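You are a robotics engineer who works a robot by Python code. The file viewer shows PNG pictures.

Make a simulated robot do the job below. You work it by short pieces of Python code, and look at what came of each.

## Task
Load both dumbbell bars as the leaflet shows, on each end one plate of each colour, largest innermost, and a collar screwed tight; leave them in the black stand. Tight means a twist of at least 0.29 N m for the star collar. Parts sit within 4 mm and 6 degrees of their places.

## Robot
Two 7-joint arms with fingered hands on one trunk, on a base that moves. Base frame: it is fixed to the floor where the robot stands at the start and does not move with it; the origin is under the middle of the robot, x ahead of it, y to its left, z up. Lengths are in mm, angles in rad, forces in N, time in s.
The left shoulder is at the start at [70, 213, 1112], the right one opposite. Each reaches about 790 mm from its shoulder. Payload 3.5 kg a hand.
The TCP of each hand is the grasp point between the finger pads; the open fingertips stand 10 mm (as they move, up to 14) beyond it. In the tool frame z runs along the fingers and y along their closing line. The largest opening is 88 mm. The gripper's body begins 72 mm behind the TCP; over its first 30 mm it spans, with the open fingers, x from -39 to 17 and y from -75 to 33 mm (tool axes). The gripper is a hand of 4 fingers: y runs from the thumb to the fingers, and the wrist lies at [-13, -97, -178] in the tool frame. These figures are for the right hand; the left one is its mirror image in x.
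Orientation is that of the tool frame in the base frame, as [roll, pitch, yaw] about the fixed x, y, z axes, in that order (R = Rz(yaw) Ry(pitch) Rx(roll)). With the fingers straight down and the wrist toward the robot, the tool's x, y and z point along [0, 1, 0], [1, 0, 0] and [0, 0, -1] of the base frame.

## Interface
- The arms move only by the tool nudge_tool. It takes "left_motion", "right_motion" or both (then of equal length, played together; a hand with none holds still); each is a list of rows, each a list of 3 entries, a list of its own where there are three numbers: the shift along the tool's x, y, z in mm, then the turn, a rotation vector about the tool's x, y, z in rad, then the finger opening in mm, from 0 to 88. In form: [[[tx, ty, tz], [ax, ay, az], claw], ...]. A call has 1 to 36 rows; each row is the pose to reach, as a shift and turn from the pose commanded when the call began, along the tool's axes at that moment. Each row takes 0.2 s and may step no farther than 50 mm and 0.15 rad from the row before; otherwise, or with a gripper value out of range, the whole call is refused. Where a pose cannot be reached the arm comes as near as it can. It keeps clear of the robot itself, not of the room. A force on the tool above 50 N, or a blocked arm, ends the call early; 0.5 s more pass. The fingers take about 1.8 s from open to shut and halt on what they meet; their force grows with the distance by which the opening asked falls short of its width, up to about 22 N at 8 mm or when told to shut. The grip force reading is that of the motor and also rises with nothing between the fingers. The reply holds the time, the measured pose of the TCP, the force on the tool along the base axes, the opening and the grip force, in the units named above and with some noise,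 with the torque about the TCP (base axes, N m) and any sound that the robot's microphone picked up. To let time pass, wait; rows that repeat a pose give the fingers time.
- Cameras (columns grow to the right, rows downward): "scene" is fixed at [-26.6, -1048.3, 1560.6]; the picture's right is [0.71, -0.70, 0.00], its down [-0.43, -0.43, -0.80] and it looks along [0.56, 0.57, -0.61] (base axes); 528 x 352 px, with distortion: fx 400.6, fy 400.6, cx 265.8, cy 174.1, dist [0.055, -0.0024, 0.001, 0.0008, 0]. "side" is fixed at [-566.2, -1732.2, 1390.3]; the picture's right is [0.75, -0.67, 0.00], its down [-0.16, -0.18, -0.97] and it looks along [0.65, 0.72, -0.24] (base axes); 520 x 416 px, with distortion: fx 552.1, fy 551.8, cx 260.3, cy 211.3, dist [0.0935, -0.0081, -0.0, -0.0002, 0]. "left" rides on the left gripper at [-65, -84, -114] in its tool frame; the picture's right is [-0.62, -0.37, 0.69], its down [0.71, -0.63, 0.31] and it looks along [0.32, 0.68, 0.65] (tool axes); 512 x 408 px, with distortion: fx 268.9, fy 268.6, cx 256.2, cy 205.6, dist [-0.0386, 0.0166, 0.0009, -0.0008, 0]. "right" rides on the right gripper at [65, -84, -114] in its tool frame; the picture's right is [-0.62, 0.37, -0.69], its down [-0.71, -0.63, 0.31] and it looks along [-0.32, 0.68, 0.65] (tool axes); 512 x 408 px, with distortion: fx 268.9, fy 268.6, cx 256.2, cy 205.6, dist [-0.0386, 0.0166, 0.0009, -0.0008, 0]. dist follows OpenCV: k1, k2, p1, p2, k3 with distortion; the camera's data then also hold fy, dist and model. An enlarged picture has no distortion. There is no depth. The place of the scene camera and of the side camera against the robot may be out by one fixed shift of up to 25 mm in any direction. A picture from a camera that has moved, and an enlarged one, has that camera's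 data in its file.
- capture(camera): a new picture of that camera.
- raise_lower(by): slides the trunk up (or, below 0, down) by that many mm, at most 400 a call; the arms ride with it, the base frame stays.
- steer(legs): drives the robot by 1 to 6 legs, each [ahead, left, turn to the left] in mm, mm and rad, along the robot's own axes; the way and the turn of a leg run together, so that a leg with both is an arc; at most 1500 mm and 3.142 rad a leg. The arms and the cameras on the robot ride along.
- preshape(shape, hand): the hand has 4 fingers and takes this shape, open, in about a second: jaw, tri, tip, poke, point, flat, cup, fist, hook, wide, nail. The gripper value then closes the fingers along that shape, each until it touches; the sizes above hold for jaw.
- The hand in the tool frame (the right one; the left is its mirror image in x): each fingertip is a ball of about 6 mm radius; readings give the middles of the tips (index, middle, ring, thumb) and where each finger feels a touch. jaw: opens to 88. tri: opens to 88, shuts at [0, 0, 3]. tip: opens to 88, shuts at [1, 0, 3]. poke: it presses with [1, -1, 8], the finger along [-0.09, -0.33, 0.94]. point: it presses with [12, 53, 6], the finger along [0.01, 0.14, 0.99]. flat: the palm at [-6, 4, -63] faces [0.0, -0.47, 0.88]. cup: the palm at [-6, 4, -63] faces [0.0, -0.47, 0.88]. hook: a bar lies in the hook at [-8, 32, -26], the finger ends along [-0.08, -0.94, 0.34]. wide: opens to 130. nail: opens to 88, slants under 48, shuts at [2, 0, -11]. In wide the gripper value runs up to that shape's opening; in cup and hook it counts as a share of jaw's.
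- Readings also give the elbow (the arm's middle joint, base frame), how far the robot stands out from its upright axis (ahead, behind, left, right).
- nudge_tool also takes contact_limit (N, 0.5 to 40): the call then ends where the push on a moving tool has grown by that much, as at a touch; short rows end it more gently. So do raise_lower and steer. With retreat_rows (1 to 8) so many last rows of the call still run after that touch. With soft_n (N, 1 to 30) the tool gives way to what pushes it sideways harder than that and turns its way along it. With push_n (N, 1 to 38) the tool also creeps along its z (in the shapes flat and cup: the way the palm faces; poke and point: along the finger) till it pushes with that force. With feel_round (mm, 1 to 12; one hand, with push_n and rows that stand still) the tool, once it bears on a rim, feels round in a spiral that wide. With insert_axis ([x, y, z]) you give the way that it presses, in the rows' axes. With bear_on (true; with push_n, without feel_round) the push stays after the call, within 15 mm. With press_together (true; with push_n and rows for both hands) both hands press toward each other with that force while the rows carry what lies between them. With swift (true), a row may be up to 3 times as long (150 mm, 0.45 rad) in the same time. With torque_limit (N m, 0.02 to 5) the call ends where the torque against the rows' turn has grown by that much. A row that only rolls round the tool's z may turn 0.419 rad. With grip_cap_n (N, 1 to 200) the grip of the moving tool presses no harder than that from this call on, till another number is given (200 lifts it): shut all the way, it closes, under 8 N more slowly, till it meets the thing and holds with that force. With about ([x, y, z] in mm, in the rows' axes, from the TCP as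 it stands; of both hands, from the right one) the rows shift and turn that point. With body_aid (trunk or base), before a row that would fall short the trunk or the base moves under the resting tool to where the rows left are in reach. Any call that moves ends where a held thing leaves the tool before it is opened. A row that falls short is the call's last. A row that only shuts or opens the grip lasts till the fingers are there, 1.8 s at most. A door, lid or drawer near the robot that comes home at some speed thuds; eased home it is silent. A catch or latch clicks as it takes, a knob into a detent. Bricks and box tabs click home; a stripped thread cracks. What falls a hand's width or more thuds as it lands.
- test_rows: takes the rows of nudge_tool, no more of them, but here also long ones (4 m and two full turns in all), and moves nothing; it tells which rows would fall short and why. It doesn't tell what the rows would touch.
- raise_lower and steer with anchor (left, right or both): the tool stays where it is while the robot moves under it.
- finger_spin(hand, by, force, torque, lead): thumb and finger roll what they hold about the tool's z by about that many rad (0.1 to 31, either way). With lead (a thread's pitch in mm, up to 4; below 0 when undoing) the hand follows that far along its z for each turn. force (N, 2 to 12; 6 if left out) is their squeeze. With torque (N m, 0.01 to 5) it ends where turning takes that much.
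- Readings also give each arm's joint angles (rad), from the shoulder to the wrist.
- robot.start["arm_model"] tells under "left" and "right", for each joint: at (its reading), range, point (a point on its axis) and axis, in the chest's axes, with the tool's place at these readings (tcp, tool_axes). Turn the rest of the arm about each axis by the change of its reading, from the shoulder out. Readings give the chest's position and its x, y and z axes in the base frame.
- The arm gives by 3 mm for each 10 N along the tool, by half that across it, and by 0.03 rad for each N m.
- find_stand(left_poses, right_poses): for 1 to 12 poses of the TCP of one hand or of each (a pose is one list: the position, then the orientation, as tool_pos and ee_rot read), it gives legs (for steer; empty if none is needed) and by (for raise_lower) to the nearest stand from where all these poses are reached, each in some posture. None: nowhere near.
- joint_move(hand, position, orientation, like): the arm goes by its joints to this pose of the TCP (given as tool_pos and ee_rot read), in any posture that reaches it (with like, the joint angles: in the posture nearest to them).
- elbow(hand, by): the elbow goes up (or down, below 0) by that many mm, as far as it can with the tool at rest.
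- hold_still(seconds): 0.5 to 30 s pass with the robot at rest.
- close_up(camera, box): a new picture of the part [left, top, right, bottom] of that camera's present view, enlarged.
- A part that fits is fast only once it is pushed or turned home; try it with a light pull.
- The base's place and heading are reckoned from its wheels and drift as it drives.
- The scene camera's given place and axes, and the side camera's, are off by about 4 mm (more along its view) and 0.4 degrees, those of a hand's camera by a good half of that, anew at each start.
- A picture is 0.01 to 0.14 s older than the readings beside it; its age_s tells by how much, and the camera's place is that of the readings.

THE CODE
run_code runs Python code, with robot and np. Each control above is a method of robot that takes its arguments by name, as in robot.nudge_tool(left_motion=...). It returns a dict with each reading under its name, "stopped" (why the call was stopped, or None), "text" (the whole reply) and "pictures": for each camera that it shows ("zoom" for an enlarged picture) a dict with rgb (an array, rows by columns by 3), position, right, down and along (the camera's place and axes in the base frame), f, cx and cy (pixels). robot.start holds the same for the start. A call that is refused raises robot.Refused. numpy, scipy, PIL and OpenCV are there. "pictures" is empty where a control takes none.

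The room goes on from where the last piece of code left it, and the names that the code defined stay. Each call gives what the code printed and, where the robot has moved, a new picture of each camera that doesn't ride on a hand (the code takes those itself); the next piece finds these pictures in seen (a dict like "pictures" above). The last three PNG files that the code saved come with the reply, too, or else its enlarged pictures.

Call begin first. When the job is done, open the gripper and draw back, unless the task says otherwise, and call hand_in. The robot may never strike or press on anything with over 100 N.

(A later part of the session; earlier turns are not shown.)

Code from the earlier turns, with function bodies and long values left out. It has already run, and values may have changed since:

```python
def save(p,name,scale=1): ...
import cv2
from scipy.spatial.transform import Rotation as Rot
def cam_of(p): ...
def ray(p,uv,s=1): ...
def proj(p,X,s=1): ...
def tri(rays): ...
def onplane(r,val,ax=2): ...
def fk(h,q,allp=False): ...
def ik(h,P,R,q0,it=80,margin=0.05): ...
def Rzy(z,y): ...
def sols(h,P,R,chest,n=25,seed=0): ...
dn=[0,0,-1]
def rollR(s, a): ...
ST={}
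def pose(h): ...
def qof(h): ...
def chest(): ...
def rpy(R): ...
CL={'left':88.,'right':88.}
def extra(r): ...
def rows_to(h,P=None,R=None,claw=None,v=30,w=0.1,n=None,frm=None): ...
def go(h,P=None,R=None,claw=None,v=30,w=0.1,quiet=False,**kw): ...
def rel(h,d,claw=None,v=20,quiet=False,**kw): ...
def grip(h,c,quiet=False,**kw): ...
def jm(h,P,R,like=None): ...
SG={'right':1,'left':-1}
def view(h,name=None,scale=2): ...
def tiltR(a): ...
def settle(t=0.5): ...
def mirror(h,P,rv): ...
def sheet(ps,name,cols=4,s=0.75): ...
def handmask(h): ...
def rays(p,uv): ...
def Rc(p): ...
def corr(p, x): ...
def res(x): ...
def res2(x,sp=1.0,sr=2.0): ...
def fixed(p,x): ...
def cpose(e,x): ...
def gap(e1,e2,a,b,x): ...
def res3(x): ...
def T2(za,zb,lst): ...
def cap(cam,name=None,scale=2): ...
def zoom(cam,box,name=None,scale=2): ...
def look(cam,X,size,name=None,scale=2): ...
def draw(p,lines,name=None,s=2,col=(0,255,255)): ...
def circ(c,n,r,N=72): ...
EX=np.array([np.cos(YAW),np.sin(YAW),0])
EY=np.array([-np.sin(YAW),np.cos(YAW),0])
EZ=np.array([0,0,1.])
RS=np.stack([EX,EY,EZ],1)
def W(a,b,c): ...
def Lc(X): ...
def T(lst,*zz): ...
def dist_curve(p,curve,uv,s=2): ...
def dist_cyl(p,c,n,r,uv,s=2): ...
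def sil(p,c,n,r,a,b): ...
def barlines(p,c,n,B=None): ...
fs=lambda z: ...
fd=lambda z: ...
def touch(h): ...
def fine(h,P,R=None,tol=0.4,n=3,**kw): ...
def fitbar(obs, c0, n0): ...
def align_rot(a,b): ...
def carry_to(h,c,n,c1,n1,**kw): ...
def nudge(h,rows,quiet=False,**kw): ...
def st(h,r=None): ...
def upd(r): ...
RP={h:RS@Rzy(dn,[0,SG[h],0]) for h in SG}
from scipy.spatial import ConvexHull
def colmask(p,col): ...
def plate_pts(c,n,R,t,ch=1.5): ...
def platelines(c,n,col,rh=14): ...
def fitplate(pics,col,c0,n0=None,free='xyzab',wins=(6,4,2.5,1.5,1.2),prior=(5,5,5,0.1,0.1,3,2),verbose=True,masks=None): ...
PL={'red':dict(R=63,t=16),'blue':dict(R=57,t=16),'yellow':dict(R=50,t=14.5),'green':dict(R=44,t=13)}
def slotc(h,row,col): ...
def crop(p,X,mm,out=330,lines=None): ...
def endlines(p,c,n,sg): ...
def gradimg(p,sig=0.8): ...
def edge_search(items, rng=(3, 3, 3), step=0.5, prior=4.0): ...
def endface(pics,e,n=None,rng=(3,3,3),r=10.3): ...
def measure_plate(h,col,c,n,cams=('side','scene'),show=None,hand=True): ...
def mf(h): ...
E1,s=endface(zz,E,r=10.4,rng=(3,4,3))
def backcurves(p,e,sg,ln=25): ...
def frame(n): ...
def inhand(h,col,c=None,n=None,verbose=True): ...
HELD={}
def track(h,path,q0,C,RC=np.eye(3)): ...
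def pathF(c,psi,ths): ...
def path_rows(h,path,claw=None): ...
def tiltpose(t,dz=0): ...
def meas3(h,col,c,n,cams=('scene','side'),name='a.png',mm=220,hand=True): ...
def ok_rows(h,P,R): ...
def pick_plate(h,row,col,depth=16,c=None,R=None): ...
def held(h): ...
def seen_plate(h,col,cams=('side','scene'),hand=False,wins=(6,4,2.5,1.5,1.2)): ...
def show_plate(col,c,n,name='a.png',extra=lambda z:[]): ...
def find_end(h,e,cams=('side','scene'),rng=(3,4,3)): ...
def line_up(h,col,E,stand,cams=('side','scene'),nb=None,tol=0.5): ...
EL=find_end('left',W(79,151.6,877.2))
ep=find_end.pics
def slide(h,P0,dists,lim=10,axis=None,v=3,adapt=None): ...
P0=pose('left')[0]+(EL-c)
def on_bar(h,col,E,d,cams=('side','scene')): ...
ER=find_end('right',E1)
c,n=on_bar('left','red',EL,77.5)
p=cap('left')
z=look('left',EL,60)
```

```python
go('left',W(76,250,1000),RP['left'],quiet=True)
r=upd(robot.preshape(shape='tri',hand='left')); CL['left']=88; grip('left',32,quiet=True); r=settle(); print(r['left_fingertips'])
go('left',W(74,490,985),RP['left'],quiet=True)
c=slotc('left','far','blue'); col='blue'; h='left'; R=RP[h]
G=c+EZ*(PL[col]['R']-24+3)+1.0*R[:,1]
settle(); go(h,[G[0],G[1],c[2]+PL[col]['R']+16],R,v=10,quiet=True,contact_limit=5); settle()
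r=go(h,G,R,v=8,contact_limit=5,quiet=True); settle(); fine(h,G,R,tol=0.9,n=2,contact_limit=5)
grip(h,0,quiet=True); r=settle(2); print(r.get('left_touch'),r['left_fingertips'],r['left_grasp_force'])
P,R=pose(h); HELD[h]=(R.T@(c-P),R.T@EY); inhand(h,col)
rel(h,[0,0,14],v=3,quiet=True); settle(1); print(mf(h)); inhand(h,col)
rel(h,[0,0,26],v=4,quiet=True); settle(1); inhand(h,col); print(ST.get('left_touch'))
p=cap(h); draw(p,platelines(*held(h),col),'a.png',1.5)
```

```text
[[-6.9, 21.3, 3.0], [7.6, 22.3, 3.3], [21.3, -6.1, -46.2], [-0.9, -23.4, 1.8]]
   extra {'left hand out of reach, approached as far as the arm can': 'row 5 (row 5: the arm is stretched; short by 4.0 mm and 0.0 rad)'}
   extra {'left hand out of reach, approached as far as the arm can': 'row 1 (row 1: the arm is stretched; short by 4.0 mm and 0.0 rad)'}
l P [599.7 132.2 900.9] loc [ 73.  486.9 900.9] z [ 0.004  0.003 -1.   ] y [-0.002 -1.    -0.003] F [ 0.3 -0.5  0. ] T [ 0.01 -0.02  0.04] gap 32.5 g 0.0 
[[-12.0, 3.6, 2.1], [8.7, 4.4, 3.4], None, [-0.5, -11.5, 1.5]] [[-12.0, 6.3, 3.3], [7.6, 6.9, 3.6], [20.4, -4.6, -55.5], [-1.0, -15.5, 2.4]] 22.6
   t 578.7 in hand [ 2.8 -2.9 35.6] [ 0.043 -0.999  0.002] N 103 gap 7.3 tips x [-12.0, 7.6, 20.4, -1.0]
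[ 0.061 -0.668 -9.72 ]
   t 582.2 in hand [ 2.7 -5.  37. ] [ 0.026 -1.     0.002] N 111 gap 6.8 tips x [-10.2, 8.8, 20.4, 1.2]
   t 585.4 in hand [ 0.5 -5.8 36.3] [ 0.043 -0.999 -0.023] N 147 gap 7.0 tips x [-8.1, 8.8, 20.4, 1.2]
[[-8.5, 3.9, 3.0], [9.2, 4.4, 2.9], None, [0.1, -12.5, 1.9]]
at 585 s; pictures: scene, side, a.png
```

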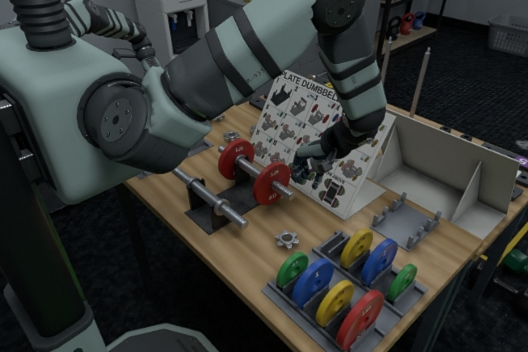

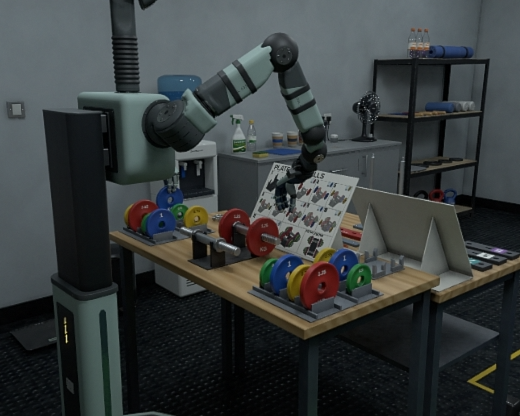

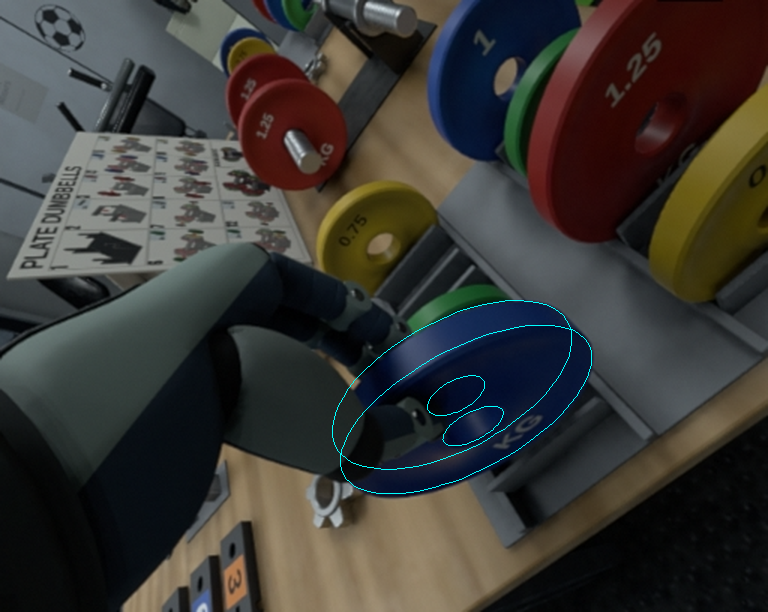

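```python
def bring(h,col,E,zc,cams=('side','scene')):
    c,n=held(h); l=Lc(c); le=Lc(E); s=-SG[h]
    go(h,pose(h)[0]+EZ*(zc-c[2]),v=7,quiet=True); settle(); z0=HELD[h][0][2]; c,n=inhand(h,col)
    if PL[col]['R']-HELD[h][0][2]+3<7: print('SLIPPING'); return False
    carry_to(h,c,n,W(le[0],s*235,zc),n,v=12,quiet=True); settle(); c,n=inhand(h,col)
    carry_to(h,c,n,E+s*EY*32,EY,v=9,w=0.03,quiet=True); settle(1); c,n=inhand(h,col)
    return line_up(h,col,E,PL[col]['t']/2+8,cams)
EL=find_end('left',EL)
if bring('left','blue',EL,975):
    c,n=held('left'); P0=pose('left')[0]+(EL-c)
    ok=slide('left',P0,[-10,-5,0,6,13,20],adapt=9.8)
c,n=seen_plate('left','blue'); z=look('side',c+[0,-20,30],160,'a.png')
```

```text
end [ 78.9 151.4 877.6] score 0.40
   t 589.0 in hand [ 0.7 -4.8 35.9] [ 0.035 -0.999 -0.013] N 152 gap 7.0 tips x [-8.1, 8.8, 20.4, 0.0]
   t 596.2 in hand [ 0.1 -3.1 43.6] [ 0.071 -0.997 -0.018] N 123 gap 7.2 tips x [-8.1, 8.8, 20.4, 0.0]
   t 600.7 in hand [-1.  -2.4 45.1] [-0.061 -0.996 -0.063] N 138 gap 6.6 tips x [-8.6, 6.0, 20.4, -2.1]
   seen [ 76.7 183.  881.2] [-0.124  0.992  0.033] [89, 95] in hand [-2.6 -3.7 41.4]
   seen [ 75.6 167.2 877.5] [-0.113  0.994 -0.003] [75, 104] in hand [-8.  -2.9 41.2]
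   seen [ 82.2 167.5 877.2] [0.23  0.973 0.019] [96, 85] in hand [-3.  -3.8 41.2]
   seen [ 85.3 171.1 875.8] [0.356 0.932 0.07 ] [94, 83] in hand [ 2.9 -8.1 42.3]
   seen [ 70.8 164.5 875.2] [-0.286  0.958 -0.024] [77, 103] in hand [-5.5 -6.2 45.6]
   seen [ 79.1 166.6 876.3] [-0.154  0.988  0.01 ] [72, 104] in hand [-4.6 -7.1 45.7]
   seen [ 79.2 166.9 876.2] [-0.156  0.988  0.01 ] [71, 103] in hand [-4.5 -7.4 45.8]
at 616 s; pictures: scene, side, a.png
```

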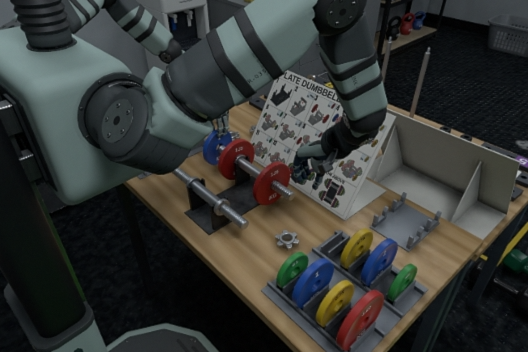

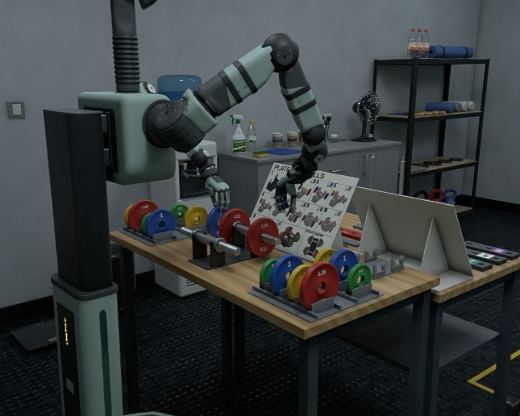

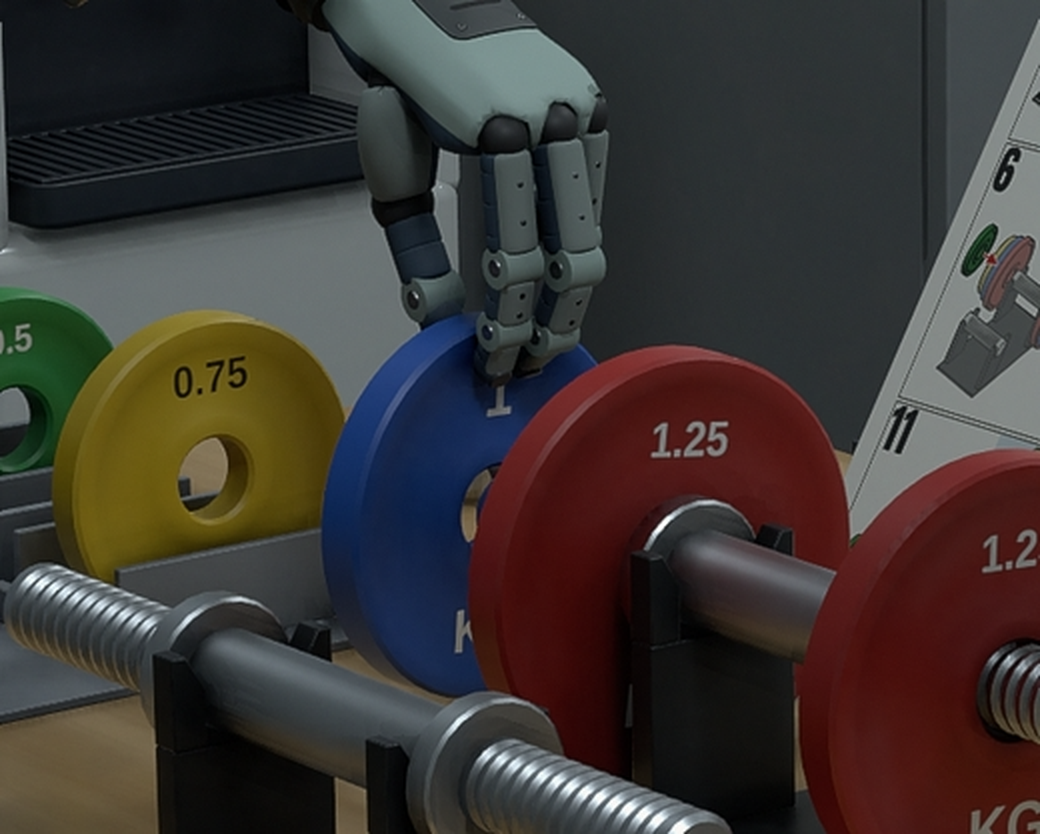

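```python
st('left')
for i in range(5):
    r=settle(0.5); c,n=seen_plate('left','blue'); print(r.get('left_touch'),r['left_finger_gap'],r['left_grasp_force'])
z=look('left',EL,120); draw(z,platelines(c,n,'blue'),'a.png',1.5)
```

```text
l P [ 595.9 -190.3  922.5] loc [ 84.  164.5 922.5] z [ 0.012 -0.095 -0.995] y [ 0.124 -0.988  0.095] F [  0.8  -0.8 -10.2] T [ 0.   -0.04  0.03] gap 8.5 g 22.1 
   seen [ 82.7 167.5 875.8] [-0.263  0.965 -0.   ] [71, 95] in hand [-0.9 -7.4 46.1]
[[-2.9, 5.0, 2.0], [8.4, 3.4, 2.5], None, [-0.2, -12.2, 2.2]] 9.2 22.2
   seen [ 81.5 167.4 875.9] [-0.135  0.99   0.031] [71, 102] in hand [-2.2 -7.5 46. ]
[[-5.9, 3.7, 3.0], [8.1, 5.1, 2.9], None, [0.7, -11.1, 1.9]] 8.0 22.0
   seen [ 85.6 170.1 874.6] [0.382 0.923 0.043] [92, 87] in hand [ 2.3 -9.9 47.2]
[[-6.4, 1.0, 0.9], [5.9, 8.2, 3.9], None, [8.2, -9.3, 0.7]] 6.8 21.7
   seen [ 82.7 168.6 874.1] [0.305 0.952 0.037] [91, 94] in hand [-0.7 -8.6 47.7]
[[-6.1, 1.8, 1.9], [7.3, 7.4, 4.3], None, [4.7, -10.0, 2.3]] 6.9 22.0
   seen [ 79.1 165.5 873.8] [-0.205  0.979 -0.013] [67, 101] in hand [-4.6 -6.2 48.3]
[[-5.7, 5.1, 2.2], [7.1, 3.1, 1.6], None, [-2.6, -11.8, 2.1]] 7.7 21.8
at 619 s; pictures: scene, side, a.png
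```

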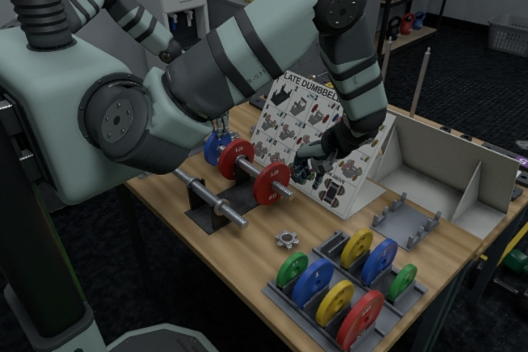

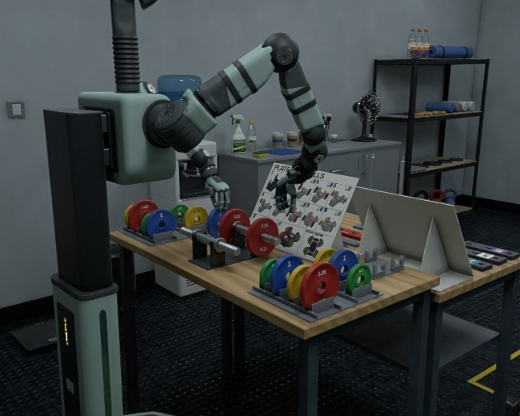

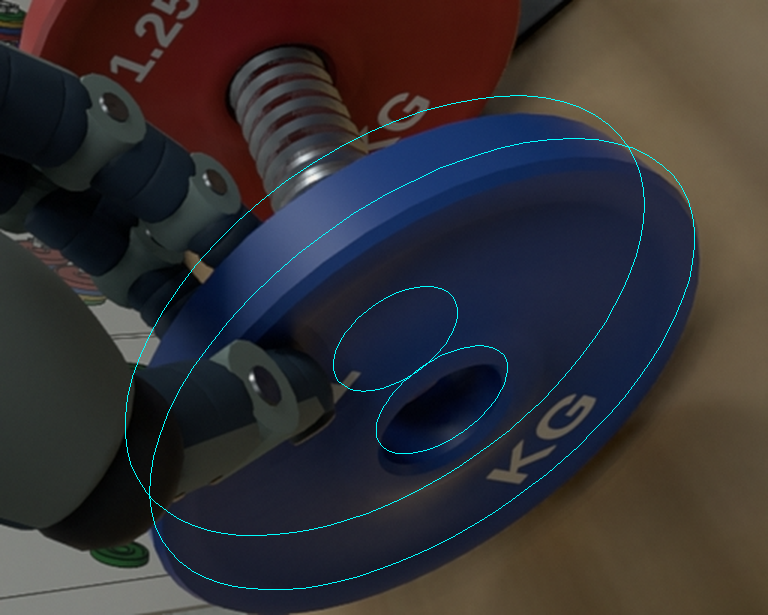

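```python
P,R=pose('left')
rows=[[(R.T@(np.array([0,0,-1.])*d+EY*min(d,10)*0.5)).tolist(),[0,0,0],0.] for d in (5,11,15,17,18)]
r=nudge('left',rows); r=settle(0.5); print(mf('left'),r.get('left_touch'))
c,n=seen_plate('left','blue'); show_plate('blue',c,n)
```

```text
l P [ 596.6 -185.2  910.1] loc [ 84.5 169.7 910.1] z [ 0.012 -0.093 -0.996] y [ 0.125 -0.988  0.093] F [-0.6  0.9  1. ] T [-0.02  0.03  0.05] gap 8.1 g 21.8 
[-0.065  0.327  1.1  ] [[-9.4, 2.9, 2.6], [10.3, 3.9, 2.4], None, [-0.5, -11.2, 3.4]]
   seen [ 77.8 172.7 859.5] [-0.102  0.995 -0.009] [51, 99] in hand [-5.8 -8.4 49.9]
at 621 s; pictures: scene, side, a.png
```

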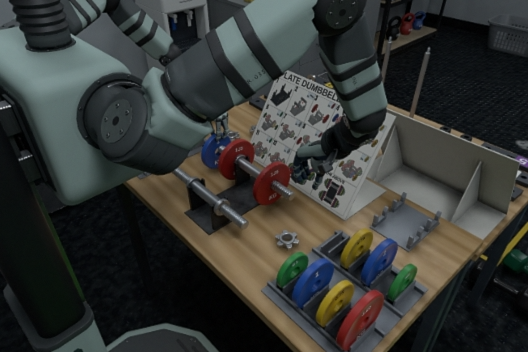

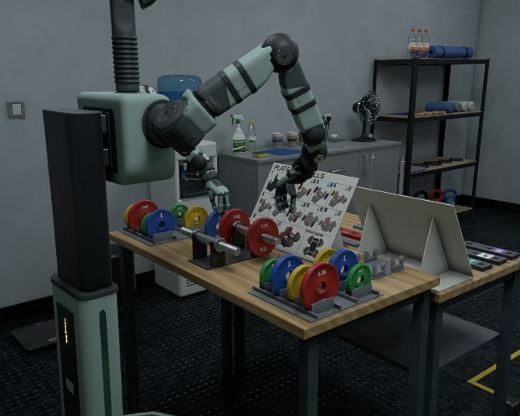

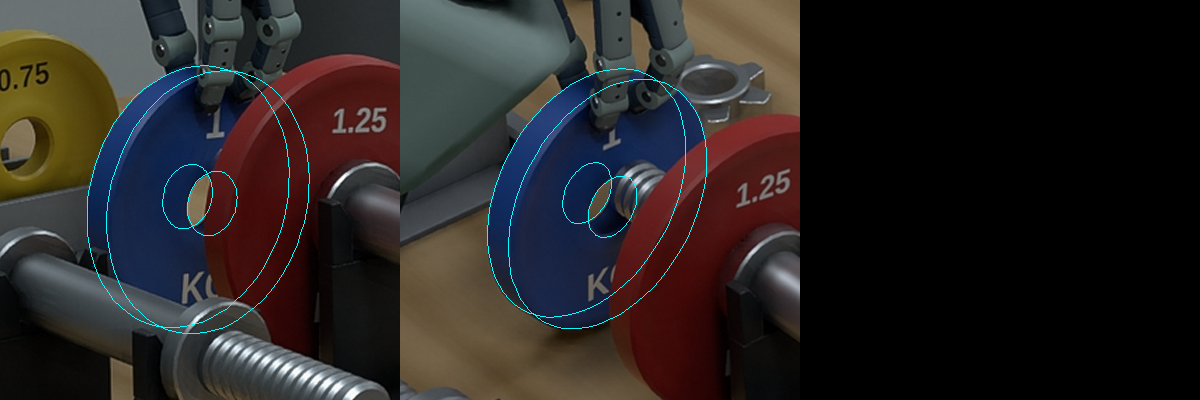

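```python
grip('left',19,quiet=True); grip('left',30,quiet=True); settle(1.5)
r=rel('left',[0,0,45],v=6,contact_limit=4)
upd(robot.preshape(shape='jaw',hand='left')); CL['left']=88
cS,nS=meas3('left','blue',c,n,hand=False)
Rp=Rzy(dn,-nS)
if pick_plate('left',None,'blue',16,c=cS,R=Rp):
    HELD['left']=(HELD['left'][0],pose('left')[1].T@nS)
    P,R=pose('left'); path=[(P+np.array([0,0,z])+EY*y,R) for y,z in ((0,3),(0,6),(2,7),(7,7),(14,7),(21,7),(26,7),(28,6),(28,3),(28,1),(28,0))]
    nudge('left',path_rows('left',path)); settle(); print(mf('left'))
    c,n=seen_plate('left','blue'); show_plate('blue',c,n)
```

```text
l P [ 597.3 -183.8  950.7] loc [ 85.1 171.1 950.7] z [ 0.012 -0.093 -0.996] y [ 0.128 -0.987  0.093] F [-0.8 -0.8 -0.2] T [-0.02  0.02  0.02] gap 31.2 g 0.0 
blue   loc [ 61.7 171.5 859.1] n [-0.112  0.994 -0.013] R 57.0 t 16.0 N [129, 70] med 0.09
l P [ 572.5 -183.3  901.8] loc [ 60.3 170.5 901.8] z [-0.002  0.    -1.   ] y [ 0.121 -0.993 -0.001] F [ 0.4 -0.8 -0.1] T [ 0.01 -0.01 -0.02] gap 33.2 g 0.1 
   touch [[-1.0, 6.8, 3.2], [8.0, 5.3, 3.6], [22.5, 3.9, -0.2], [-0.5, -9.7, 2.3]] g 21.7 F [ 0.2 -0.5  0.1]
   regrasp
l P [ 571.5 -182.7  901.5] loc [ 59.3 171.  901.5] z [-0.005  0.003 -1.   ] y [ 0.109 -0.994 -0.004] F [ 0.  -0.4 -0.6] T [ 0.01 -0.02 -0.03] gap 32.5 g 0.0 
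   touch [[-8.5, 5.4, 4.0], [9.6, 1.8, 3.2], [21.2, 1.7, 0.7], [-1.0, -11.6, 1.5]] g 22.3 F [ 0.6 -0.6  0. ]
   regrasp
l P [ 574.2 -182.8  903.4] loc [ 62.  171.  903.4] z [ 0.007  0.003 -1.   ] y [ 0.117 -0.993 -0.003] F [-0.4 -0.2  0.3] T [ 0.01 -0.01 -0.01] gap 32.0 g 0.0 
   touch [[-2.3, 5.7, 3.6], [8.5, 2.2, 1.9], [22.1, -1.0, -0.3], [-0.9, -11.4, 1.6]] g 22.5 F [ 0.6 -0.1  0.6]
   in hand [ 0.9  0.9 44.6]
l P [ 575.8 -152.6  904.3] loc [ 62.2 201.3 904.3] z [ 0.006  0.    -1.   ] y [ 0.119 -0.993  0.   ] F [ 0.  -0.8 -7.4] T [-0.04  0.    0.01] gap 6.9 g 21.7 
[-0.301  0.226 -6.71 ]
   seen [ 62.4 203.2 859.5] [-0.284  0.959  0.003] [87, 112] in hand [ 0.3 -1.9 44.8]
at 659 s; pictures: scene, side, a.png
```

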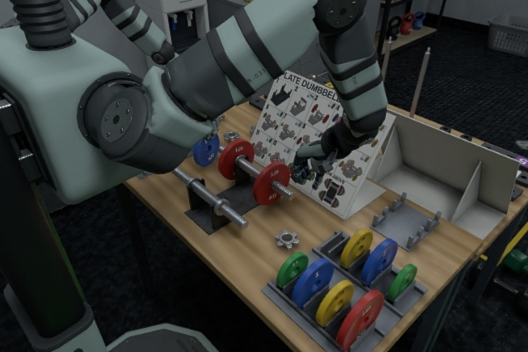

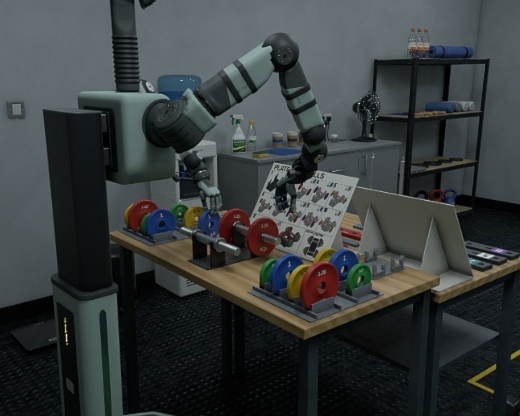

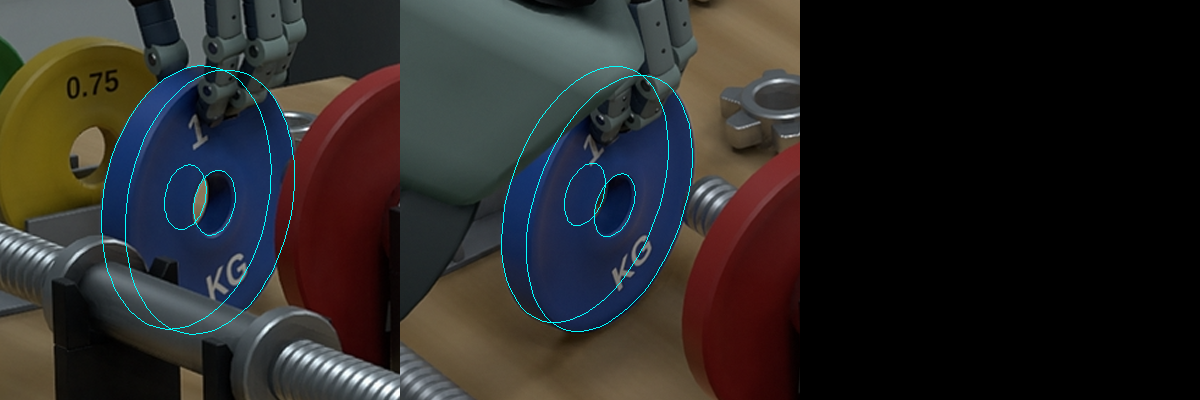

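```python
import io,contextlib
def quiet_call(f,*a,**k):
    with contextlib.redirect_stdout(io.StringIO()): return f(*a,**k)
def set_down(h):
    for i in range(8):
        if mf(h)[2]>-1.5: break
        nudge(h,[[[0,0,2.5],[0,0,0],CL[h]]],quiet=True); settle()
def trial(ask,cap_n=200,depth=26,h='left',col='blue'):
    set_down(h); grip(h,25,quiet=True,grip_cap_n=cap_n); settle(); c,n=quiet_call(seen_plate,h,col)
    R=Rzy(dn,-n); G=c+EZ*(PL[col]['R']-depth+3)+R[:,1]-1*EX
    go(h,G,R,v=4,w=0.05,quiet=True); settle(); HELD[h]=(pose(h)[1].T@(c-pose(h)[0]),pose(h)[1].T@n)
    grip(h,ask,quiet=True); r=settle(1.5); log=[]
    def rec():
        quiet_call(seen_plate,h,col); log.append((HELD[h][1][0],HELD[h][0][2],ST[h+'_grasp_force'],mf(h)[2]))
    rec(); rel(h,[0,0,11],v=3,quiet=True); settle(); rec()
    for k in range(2): settle(); rec()
    P,R=pose(h)
    for dx,a in ((-30,0.15),(0,-0.0),(-30,0.1),(0,0.1)):
        go(h,P+EX*dx,Rot.from_rotvec([0,0,a]).as_matrix()@R,v=12,w=0.05,quiet=True); settle(); rec(); settle(); rec()
    L=np.array(log); print('ask',ask,'cap',cap_n,'\n  yaw',L[:,0].round(2),'\n  z',L[:,1].round(1),'\n  g',L[:,2].round(0),'Fz',L[:,3].round(0))
    set_down(h)
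trial(0); trial(9); trial(0,15)
show_plate('blue',*held('left'))
```

```text
ask 0 cap 200 
  yaw [-0.1  -0.03 -0.03 -0.03 -0.03 -0.03 -0.07 -0.07 -0.07 -0.07 -0.07 -0.07] 
  z [29.5 31.5 31.5 31.4 30.2 30.3 30.9 30.7 31.2 31.3 32.9 32.4] 
  g [22. 22. 21. 22. 22. 22. 22. 22. 22. 22. 22. 22.] Fz [  2. -10. -10.  -9. -10. -10. -10. -10. -10. -10.  -9.  -9.]
ask 9 cap 200 
  yaw [-0.07 -0.11 -0.11 -0.12 -0.22 -0.23 -0.21 -0.19 -0.22 -0.25 -0.11 -0.11] 
  z [28.8 40.5 40.9 40.8 48.3 49.9 41.4 41.5 50.7 50.7 41.  40.9] 
  g [10.  8.  7.  7.  7.  6.  9.  8.  5.  6. 11. 10.] Fz [ 0. -6. -5. -5. -1. -1. -0. -1. -2. -1.  1.  1.]
ask 0 cap 15 
  yaw [-0.06 -0.07 -0.07 -0.05 -0.05 -0.05 -0.05 -0.05 -0.05 -0.05 -0.05 -0.07] 
  z [33.9 33.8 33.3 33.6 38.5 38.6 35.6 35.7 38.4 39.  38.7 38.8] 
  g [15. 15. 15. 15. 15. 15. 16. 15. 14. 15. 15. 15.] Fz [ -0. -10. -10. -10. -10. -10. -10. -10. -10. -10. -10. -10.]
at 729 s; pictures: scene, side, a.png
```

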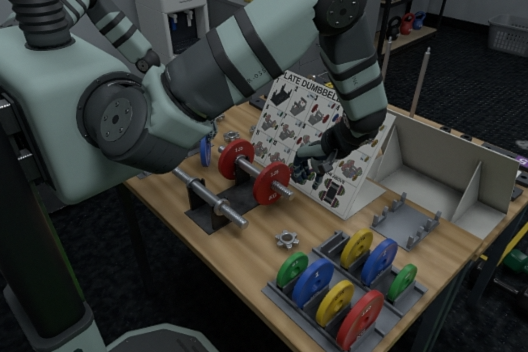

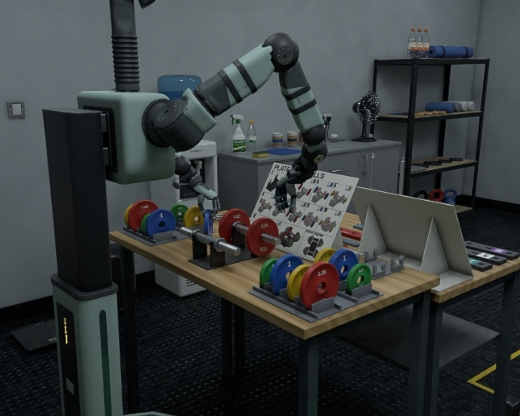

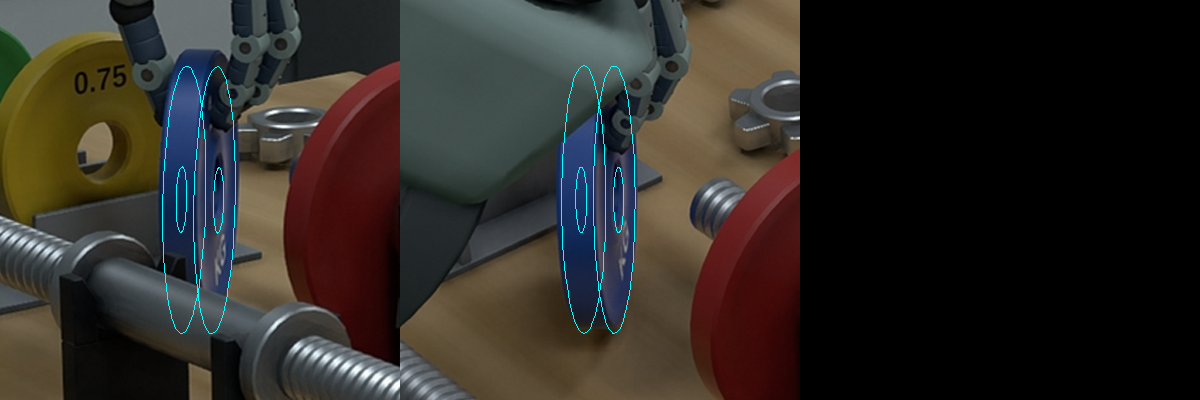

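```python
h='left'; col='blue'
grip(h,0,quiet=True,grip_cap_n=200); settle(1); c,n=inhand(h,col); print(Lc(c),RS.T@n,mf(h))
grip(h,25,quiet=True); settle(); c,n=inhand(h,col); c[2]=859.3; n[2]=0
R=Rzy(dn,-n); G=c+EZ*(PL[col]['R']-27+3)+R[:,1]-1*EX
go(h,G,R,v=4,w=0.05,quiet=True); settle(); HELD[h]=(pose(h)[1].T@(c-pose(h)[0]),pose(h)[1].T@n)
grip(h,0,quiet=True); r=settle(1.5); print(r.get('left_touch'),r['left_grasp_force'])
rel(h,[0,0,11],v=3,quiet=True); settle(); c,n=inhand(h,col)
carry_to(h,c,n,W(70,195,868),EY,v=6,w=0.05,quiet=True); settle(1)
for i in range(3): c,n=seen_plate(h,col); settle()
set_down(h) if False else None
show_plate(col,c,n)
```

```text
t 730.9 in hand [ 0.7 -1.5 34.6] [-0.057 -0.998 -0.016] N 158 gap 8.1 tips x [-5.8, 10.0, 23.3, 0.5]
[ 61.183 206.644 859.45 ] [-0.723  0.691  0.011] [-0.638 -0.049 -0.79 ]
   t 733.7 in hand [ 0.1 -2.3 34.2] [-0.044 -0.999 -0.016] N 150 gap 22.9 tips x [-5.2, 9.9, 23.5, 0.6]
[[-3.1, 8.4, 4.3], [8.2, 5.5, 3.2], [22.7, 4.4, 0.5], [0.5, -9.5, 2.4]] 21.7
   t 741.0 in hand [ 2.  -2.6 31.3] [-0.036 -0.999 -0.025] N 157 gap 4.9 tips x [-5.0, 9.0, 23.4, 1.3]
   seen [ 64.8 195.1 867. ] [0.037 0.999 0.029] [65, 97] in hand [-2.8 -2.  31.2]
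   seen [ 64.8 195.4 867. ] [0.046 0.999 0.027] [64, 98] in hand [-2.9 -2.2 31.3]
   seen [ 65.4 195.2 866.9] [0.013 0.999 0.036] [66, 96] in hand [-2.4 -2.  31.3]
at 748 s; pictures: scene, side, a.png
```

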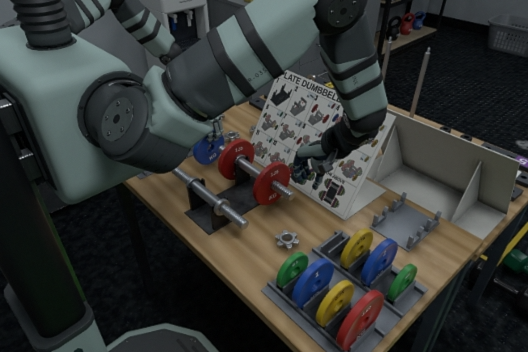

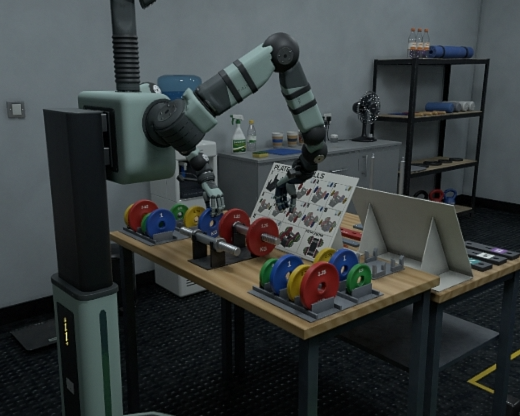

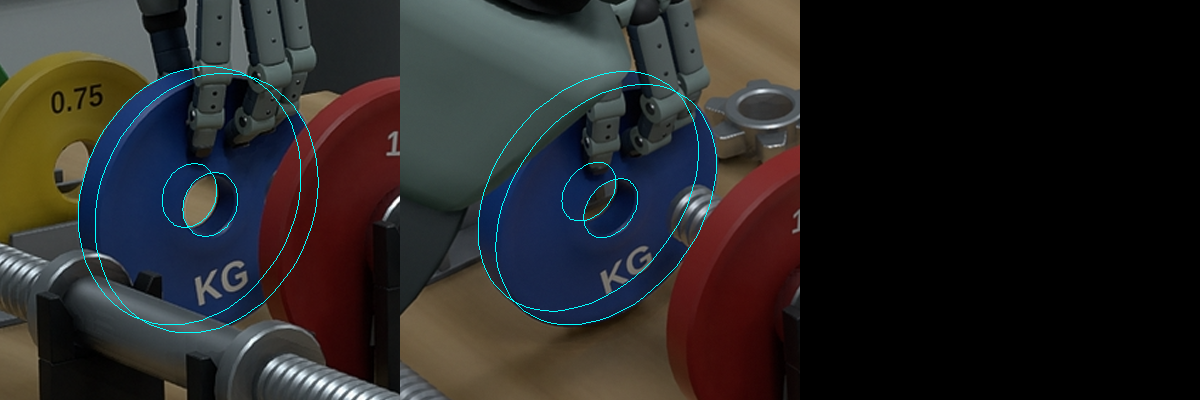

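```python
def line_up(h,col,E,stand,cams=('side','scene'),nb=None,tol=0.55,hand=False):
    nb=EY if nb is None else nb; T_=E-SG[h]*nb*stand
    for i in range(6):
        c,n=seen_plate(h,col,cams,hand); e=RS.T@(c-T_); en=np.linalg.norm(n-nb)
        if PL[col]['R']-HELD[h][0][2]+3<6: print('SLIPPING'); return False
        if abs(e[0])<tol+0.1*i and abs(e[2])<tol+0.05*i and abs(e[1])<2.5 and en<0.07+0.01*i: return True
        if i==5: return False
        nn=n+(nb-n)*(0.7 if en>0.05 else 0); carry_to(h,c,n,T_,nn,v=3,w=0.03,quiet=True); settle(0.8)
EL=W(79.0,151.3,877.1)
if line_up('left','blue',EL,16):
    c,n=held('left'); P0=pose('left')[0]+(EL-c)
    ok=slide('left',P0,[-10,-5,0,6,13,20],adapt=9.8)
    c,n=seen_plate('left','blue')
else: carry_to('left',*held('left'),W(79,185,859),EY,v=5)
show_plate('blue',c,n); p=cap('left','b.png',1.5)
```

```text
seen [ 66.1 195.2 866.8] [-0.07   0.997  0.038] [68, 98] in hand [-1.6 -2.  31.4]
   seen [ 80.4 166.8 876.5] [-0.02   1.     0.016] [66, 95] in hand [-0.8 -0.6 32.5]
   seen [ 78.5 168.2 877.2] [-0.024  1.     0.014] [68, 97] in hand [-0.4 -1.9 33.1]
   slide -10:0.1,0.0,-9.7 | -5:0.1,-0.2,-10.2 | 0:-0.1,-0.0,-9.7 | 6:0.0,-0.1,-8.8 | 13:-0.2,1.8,-4.2 | 20:1.7,0.8,-7.8
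   seen [ 81.7 136.2 879.7] [-0.004  0.993  0.119] [56, 56] in hand [ 2.5 -5.2 29.9]
at 763 s; pictures: scene, side, a.png, b.png
```

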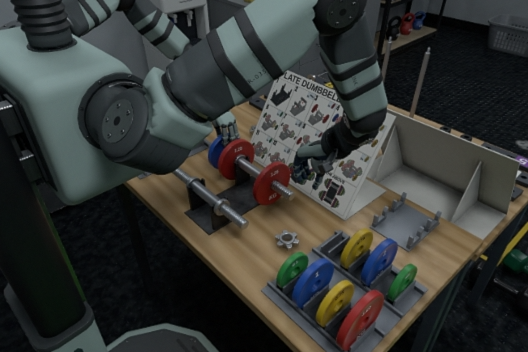

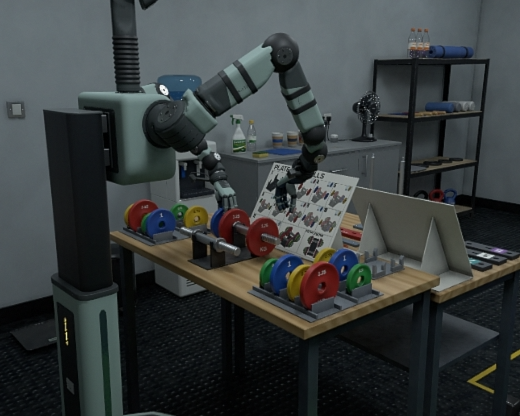

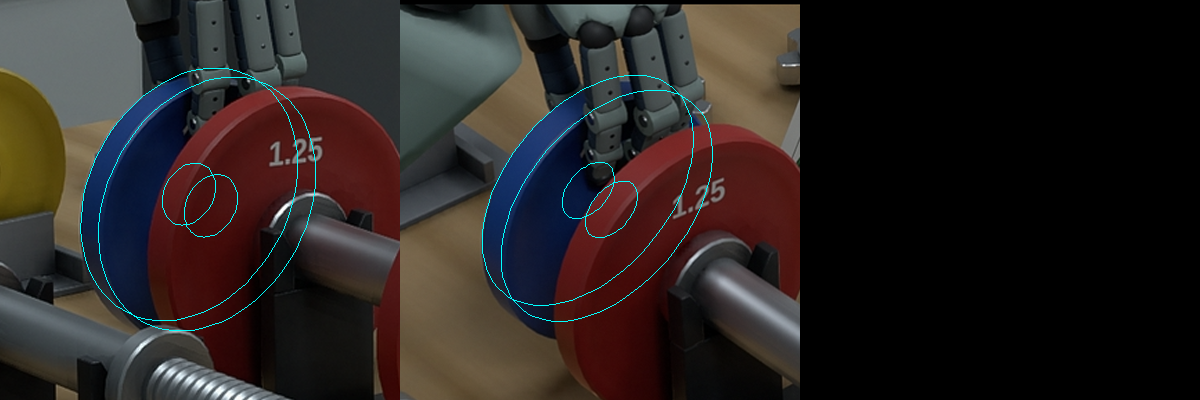

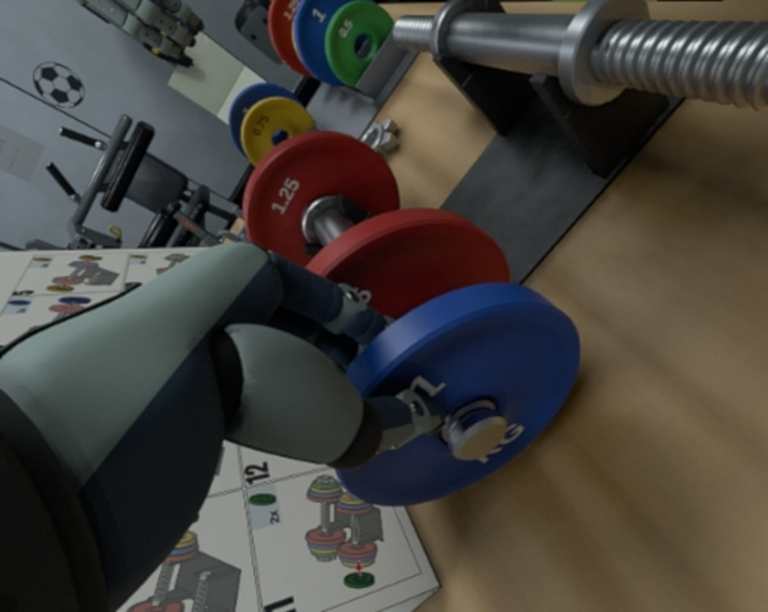

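```python
TIPT=np.array([0,-50,1.])
def Rpush(h,a=0.79): s=SG[h]; return RS@Rzy([0,s*np.sin(a),-np.cos(a)],[0,s*np.cos(a),np.sin(a)])
def let_go(h,col,op=9,up=None):
    grip(h,PL[col]['t']+op,quiet=True); settle(); P,R=pose(h)
    r=go(h,[P[0],P[1],958],v=7,contact_limit=6,quiet=True); return not r['stopped']
def thumb_push(h,E,d_now,d_seat,t,lim=8,r_=23):
    s=SG[h]; R=Rpush(h); pt=lambda d,z: E+s*EY*d+EZ*z-R@TIPT   # thumb tip centre d mm inward of the bar's end
    d0=d_now-t/2-7-12
    go(h,pt(d0,85),R,claw=88,v=20,w=0.1,quiet=True); settle()
    r=go(h,pt(d0,r_+6),R,v=10,contact_limit=5,quiet=True); settle()
    if r['stopped']: return False
    go(h,pt(d0,r_),R,v=4,contact_limit=5,quiet=True); settle()
    d1=d_seat-t/2-7
    for dd in (d1-8,d1+8):
        r=quiet_call(go,h,pt(dd,r_),None,v=3,contact_limit=lim); settle()
        P,Rr=pose(h); tip=P+Rr@np.array(ST[h+'_fingertips'][3]); print('   push: tip d %.1f (seat %.1f) r %.1f'%((tip-E)@EY*s,d1,tip[2]-E[2]),'F',mf(h).round(1),'stopped' if r['stopped'] else '',ST.get(h+'_touch'))
        if r['stopped']: break
    go(h,pose(h)[0]-s*EY*14+EZ*6,v=6,quiet=True); rel(h,[0,0,55],v=14,quiet=True); settle(); return True
let_go('left','blue')
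thumb_push('left',EL,20,60.9,16)
p=cap('left'); c,n,_,_=fitplate([p],'blue',EL-EY*61); fitplate([p],'red',EL-EY*77.3,free='y'); draw(p,platelines(c,n,'blue'),'a.png',1.5)
z=look('side',EL-EY*61,150,'b.png',1.5)
```

```text
push: tip d 39.2 (seat 45.9) r 23.7 F [ 0.5  1.9 -0.5]  [None, None, None, [-0.1, -44.0, 4.7]]
   push: tip d 48.8 (seat 45.9) r 22.9 F [-1.8  5.9  2.1]  [None, None, None, [-1.3, -46.8, 4.5]]
blue   loc [ 78.1  90.  877.6] n [ 0.016  1.    -0.021] R 57.0 t 16.0 N [60] med 0.05
red    loc [ 79.   75.3 877.1] n [-0.  1.  0.] R 63.0 t 16.5 N [26] med 0.57
at 786 s; pictures: scene, side, a.png, b.png
```

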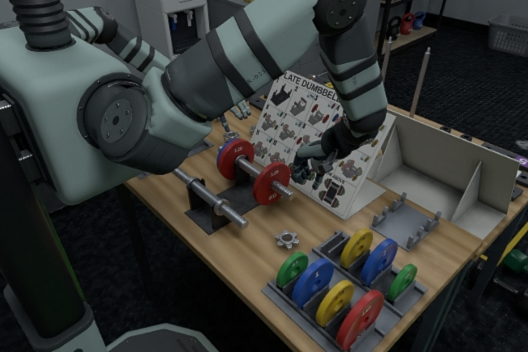

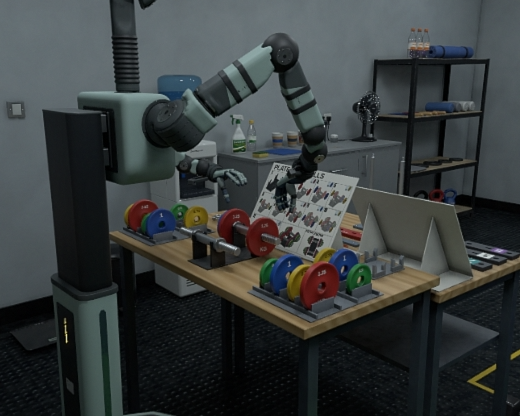

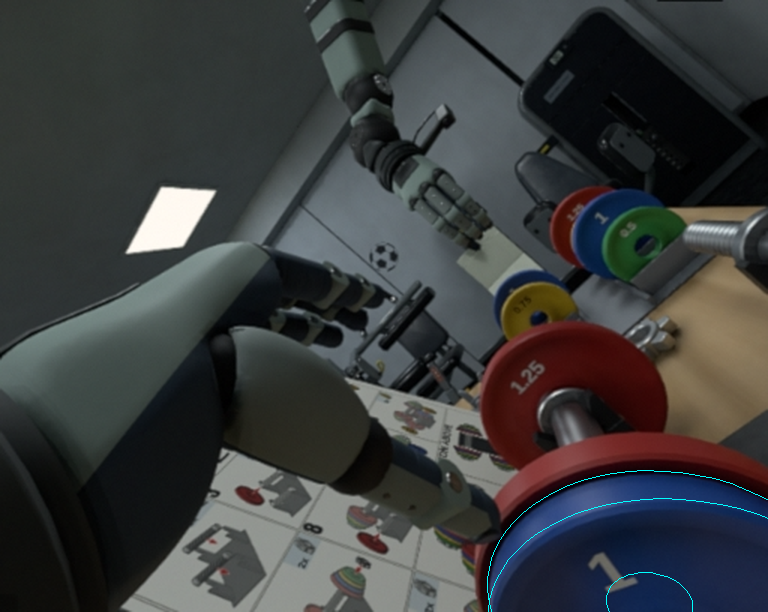

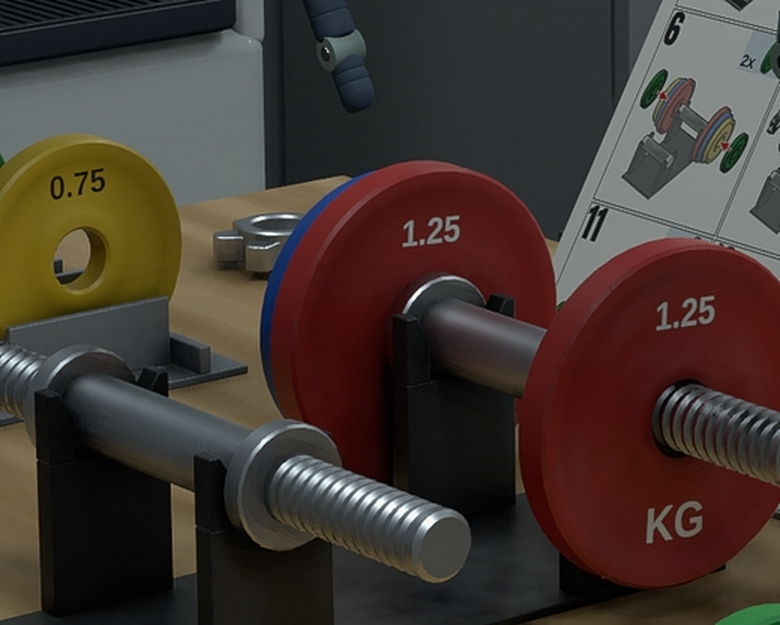

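```python
settle(); st('left'); st('right'); print(ST['chest position'],ST['left_shape'],ST['right_shape'])
OCC=[]   # plates that sit on the bars: (centre, colour)
_colmask=colmask
def colmask(p,col):
    m=_colmask(p,col); tgt=getattr(colmask,'at',None)
    if tgt is None: return m
    for c,oc in OCC:
        if np.linalg.norm(c-tgt)<5: continue
        if (c-tgt)@EY*((p['position']-tgt)@EY)>0 and (c-p['position'])@p['along']>40:
            uv=proj(p,plate_pts(c,EY,PL[oc]['R']+1.5,PL[oc]['t']+3)); 
            if np.abs(uv).max()>5000: continue
            k=np.zeros(m.shape,np.uint8); cv2.fillConvexPoly(k,np.round(uv[ConvexHull(uv).vertices]).astype(np.int32),1); m=m.copy(); m[k>0]=np.nan
    return m
_fitplate=fitplate
def fitplate(pics,col,c0,*a,**k):
    colmask.at=np.array(c0,float)
    try: r=_fitplate(pics,col,c0,*a,**k)
    finally: colmask.at=None
    return r
OCC+=[(W(78.6,-77.6,876.7),'red'),(W(78.6,73.6,876.7),'red'),(W(78.6,90,876.7),'blue')]
go('left',W(76,300,1020),RP['left'],claw=32,quiet=True)
go('right',W(75,-428,990),RP['right'],claw=32,quiet=True)
ER=find_end('right',ER); ep=find_end.pics
if pick_plate('right','far','blue',27):
    rel('right',[0,0,14],v=3,quiet=True); settle(1); print(mf('right')); inhand('right','blue')
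    rel('right',[0,0,14],v=4,quiet=True); settle(1); c,n=inhand('right','blue')
    p=cap('right'); sheet(ep+[crop(p,c,190,400,platelines(c,n,'blue'))],'a.png',3,1)
```

```text
l P [ 589.1 -277.9  995.7] loc [ 81.3  76.7 995.7] z [-0.003 -0.708 -0.706] y [ 0.001 -0.706  0.708] F [-0.6 -0.9  0. ] T [0.02 0.02 0.  ] gap 87.9 g 0.0 
r P [ 519.6 -599.1 1009.8] loc [  26.6 -247.3 1009.8] z [ 0.003  0.007 -1.   ] y [-0.001  1.     0.007] F [ 0.2 -0.5 -0.4] T [-0.02  0.01 -0.02] gap 26.8 g 0.1 
[119.2, -353.8, 1265.7] jaw jaw
   end [  78.5 -154.6  877.4] score 0.55
r P [ 558.7 -780.1  895.6] loc [  74.  -426.3  895.6] z [-0.004  0.001 -1.   ] y [0.002 1.    0.001] F [-0.6  1.1  1.6] T [ 0.   -0.02  0.02] gap 30.8 g 0.1 
   touch [[5.2, 3.9, 3.9], [-9.1, 4.0, 3.3], [-22.4, 3.0, -0.4], [1.9, -12.4, 2.8]] g 22.3 F [0.4 1.4 0.4]
   in hand [-1.5 -2.2 32.4]
[-0.01  0.22 -9.56]
   t 806.1 in hand [-1.  -3.  34.9] [-0.017  1.    -0.003] N 119 gap 5.5 tips x [4.7, -8.6, -22.1, 0.5]
   t 808.6 in hand [-2.  -1.8 34.8] [-0.016  1.    -0.   ] N 145 gap 5.0 tips x [6.4, -11.4, -22.1, 0.5]
at 809 s; pictures: scene, side, a.png
```

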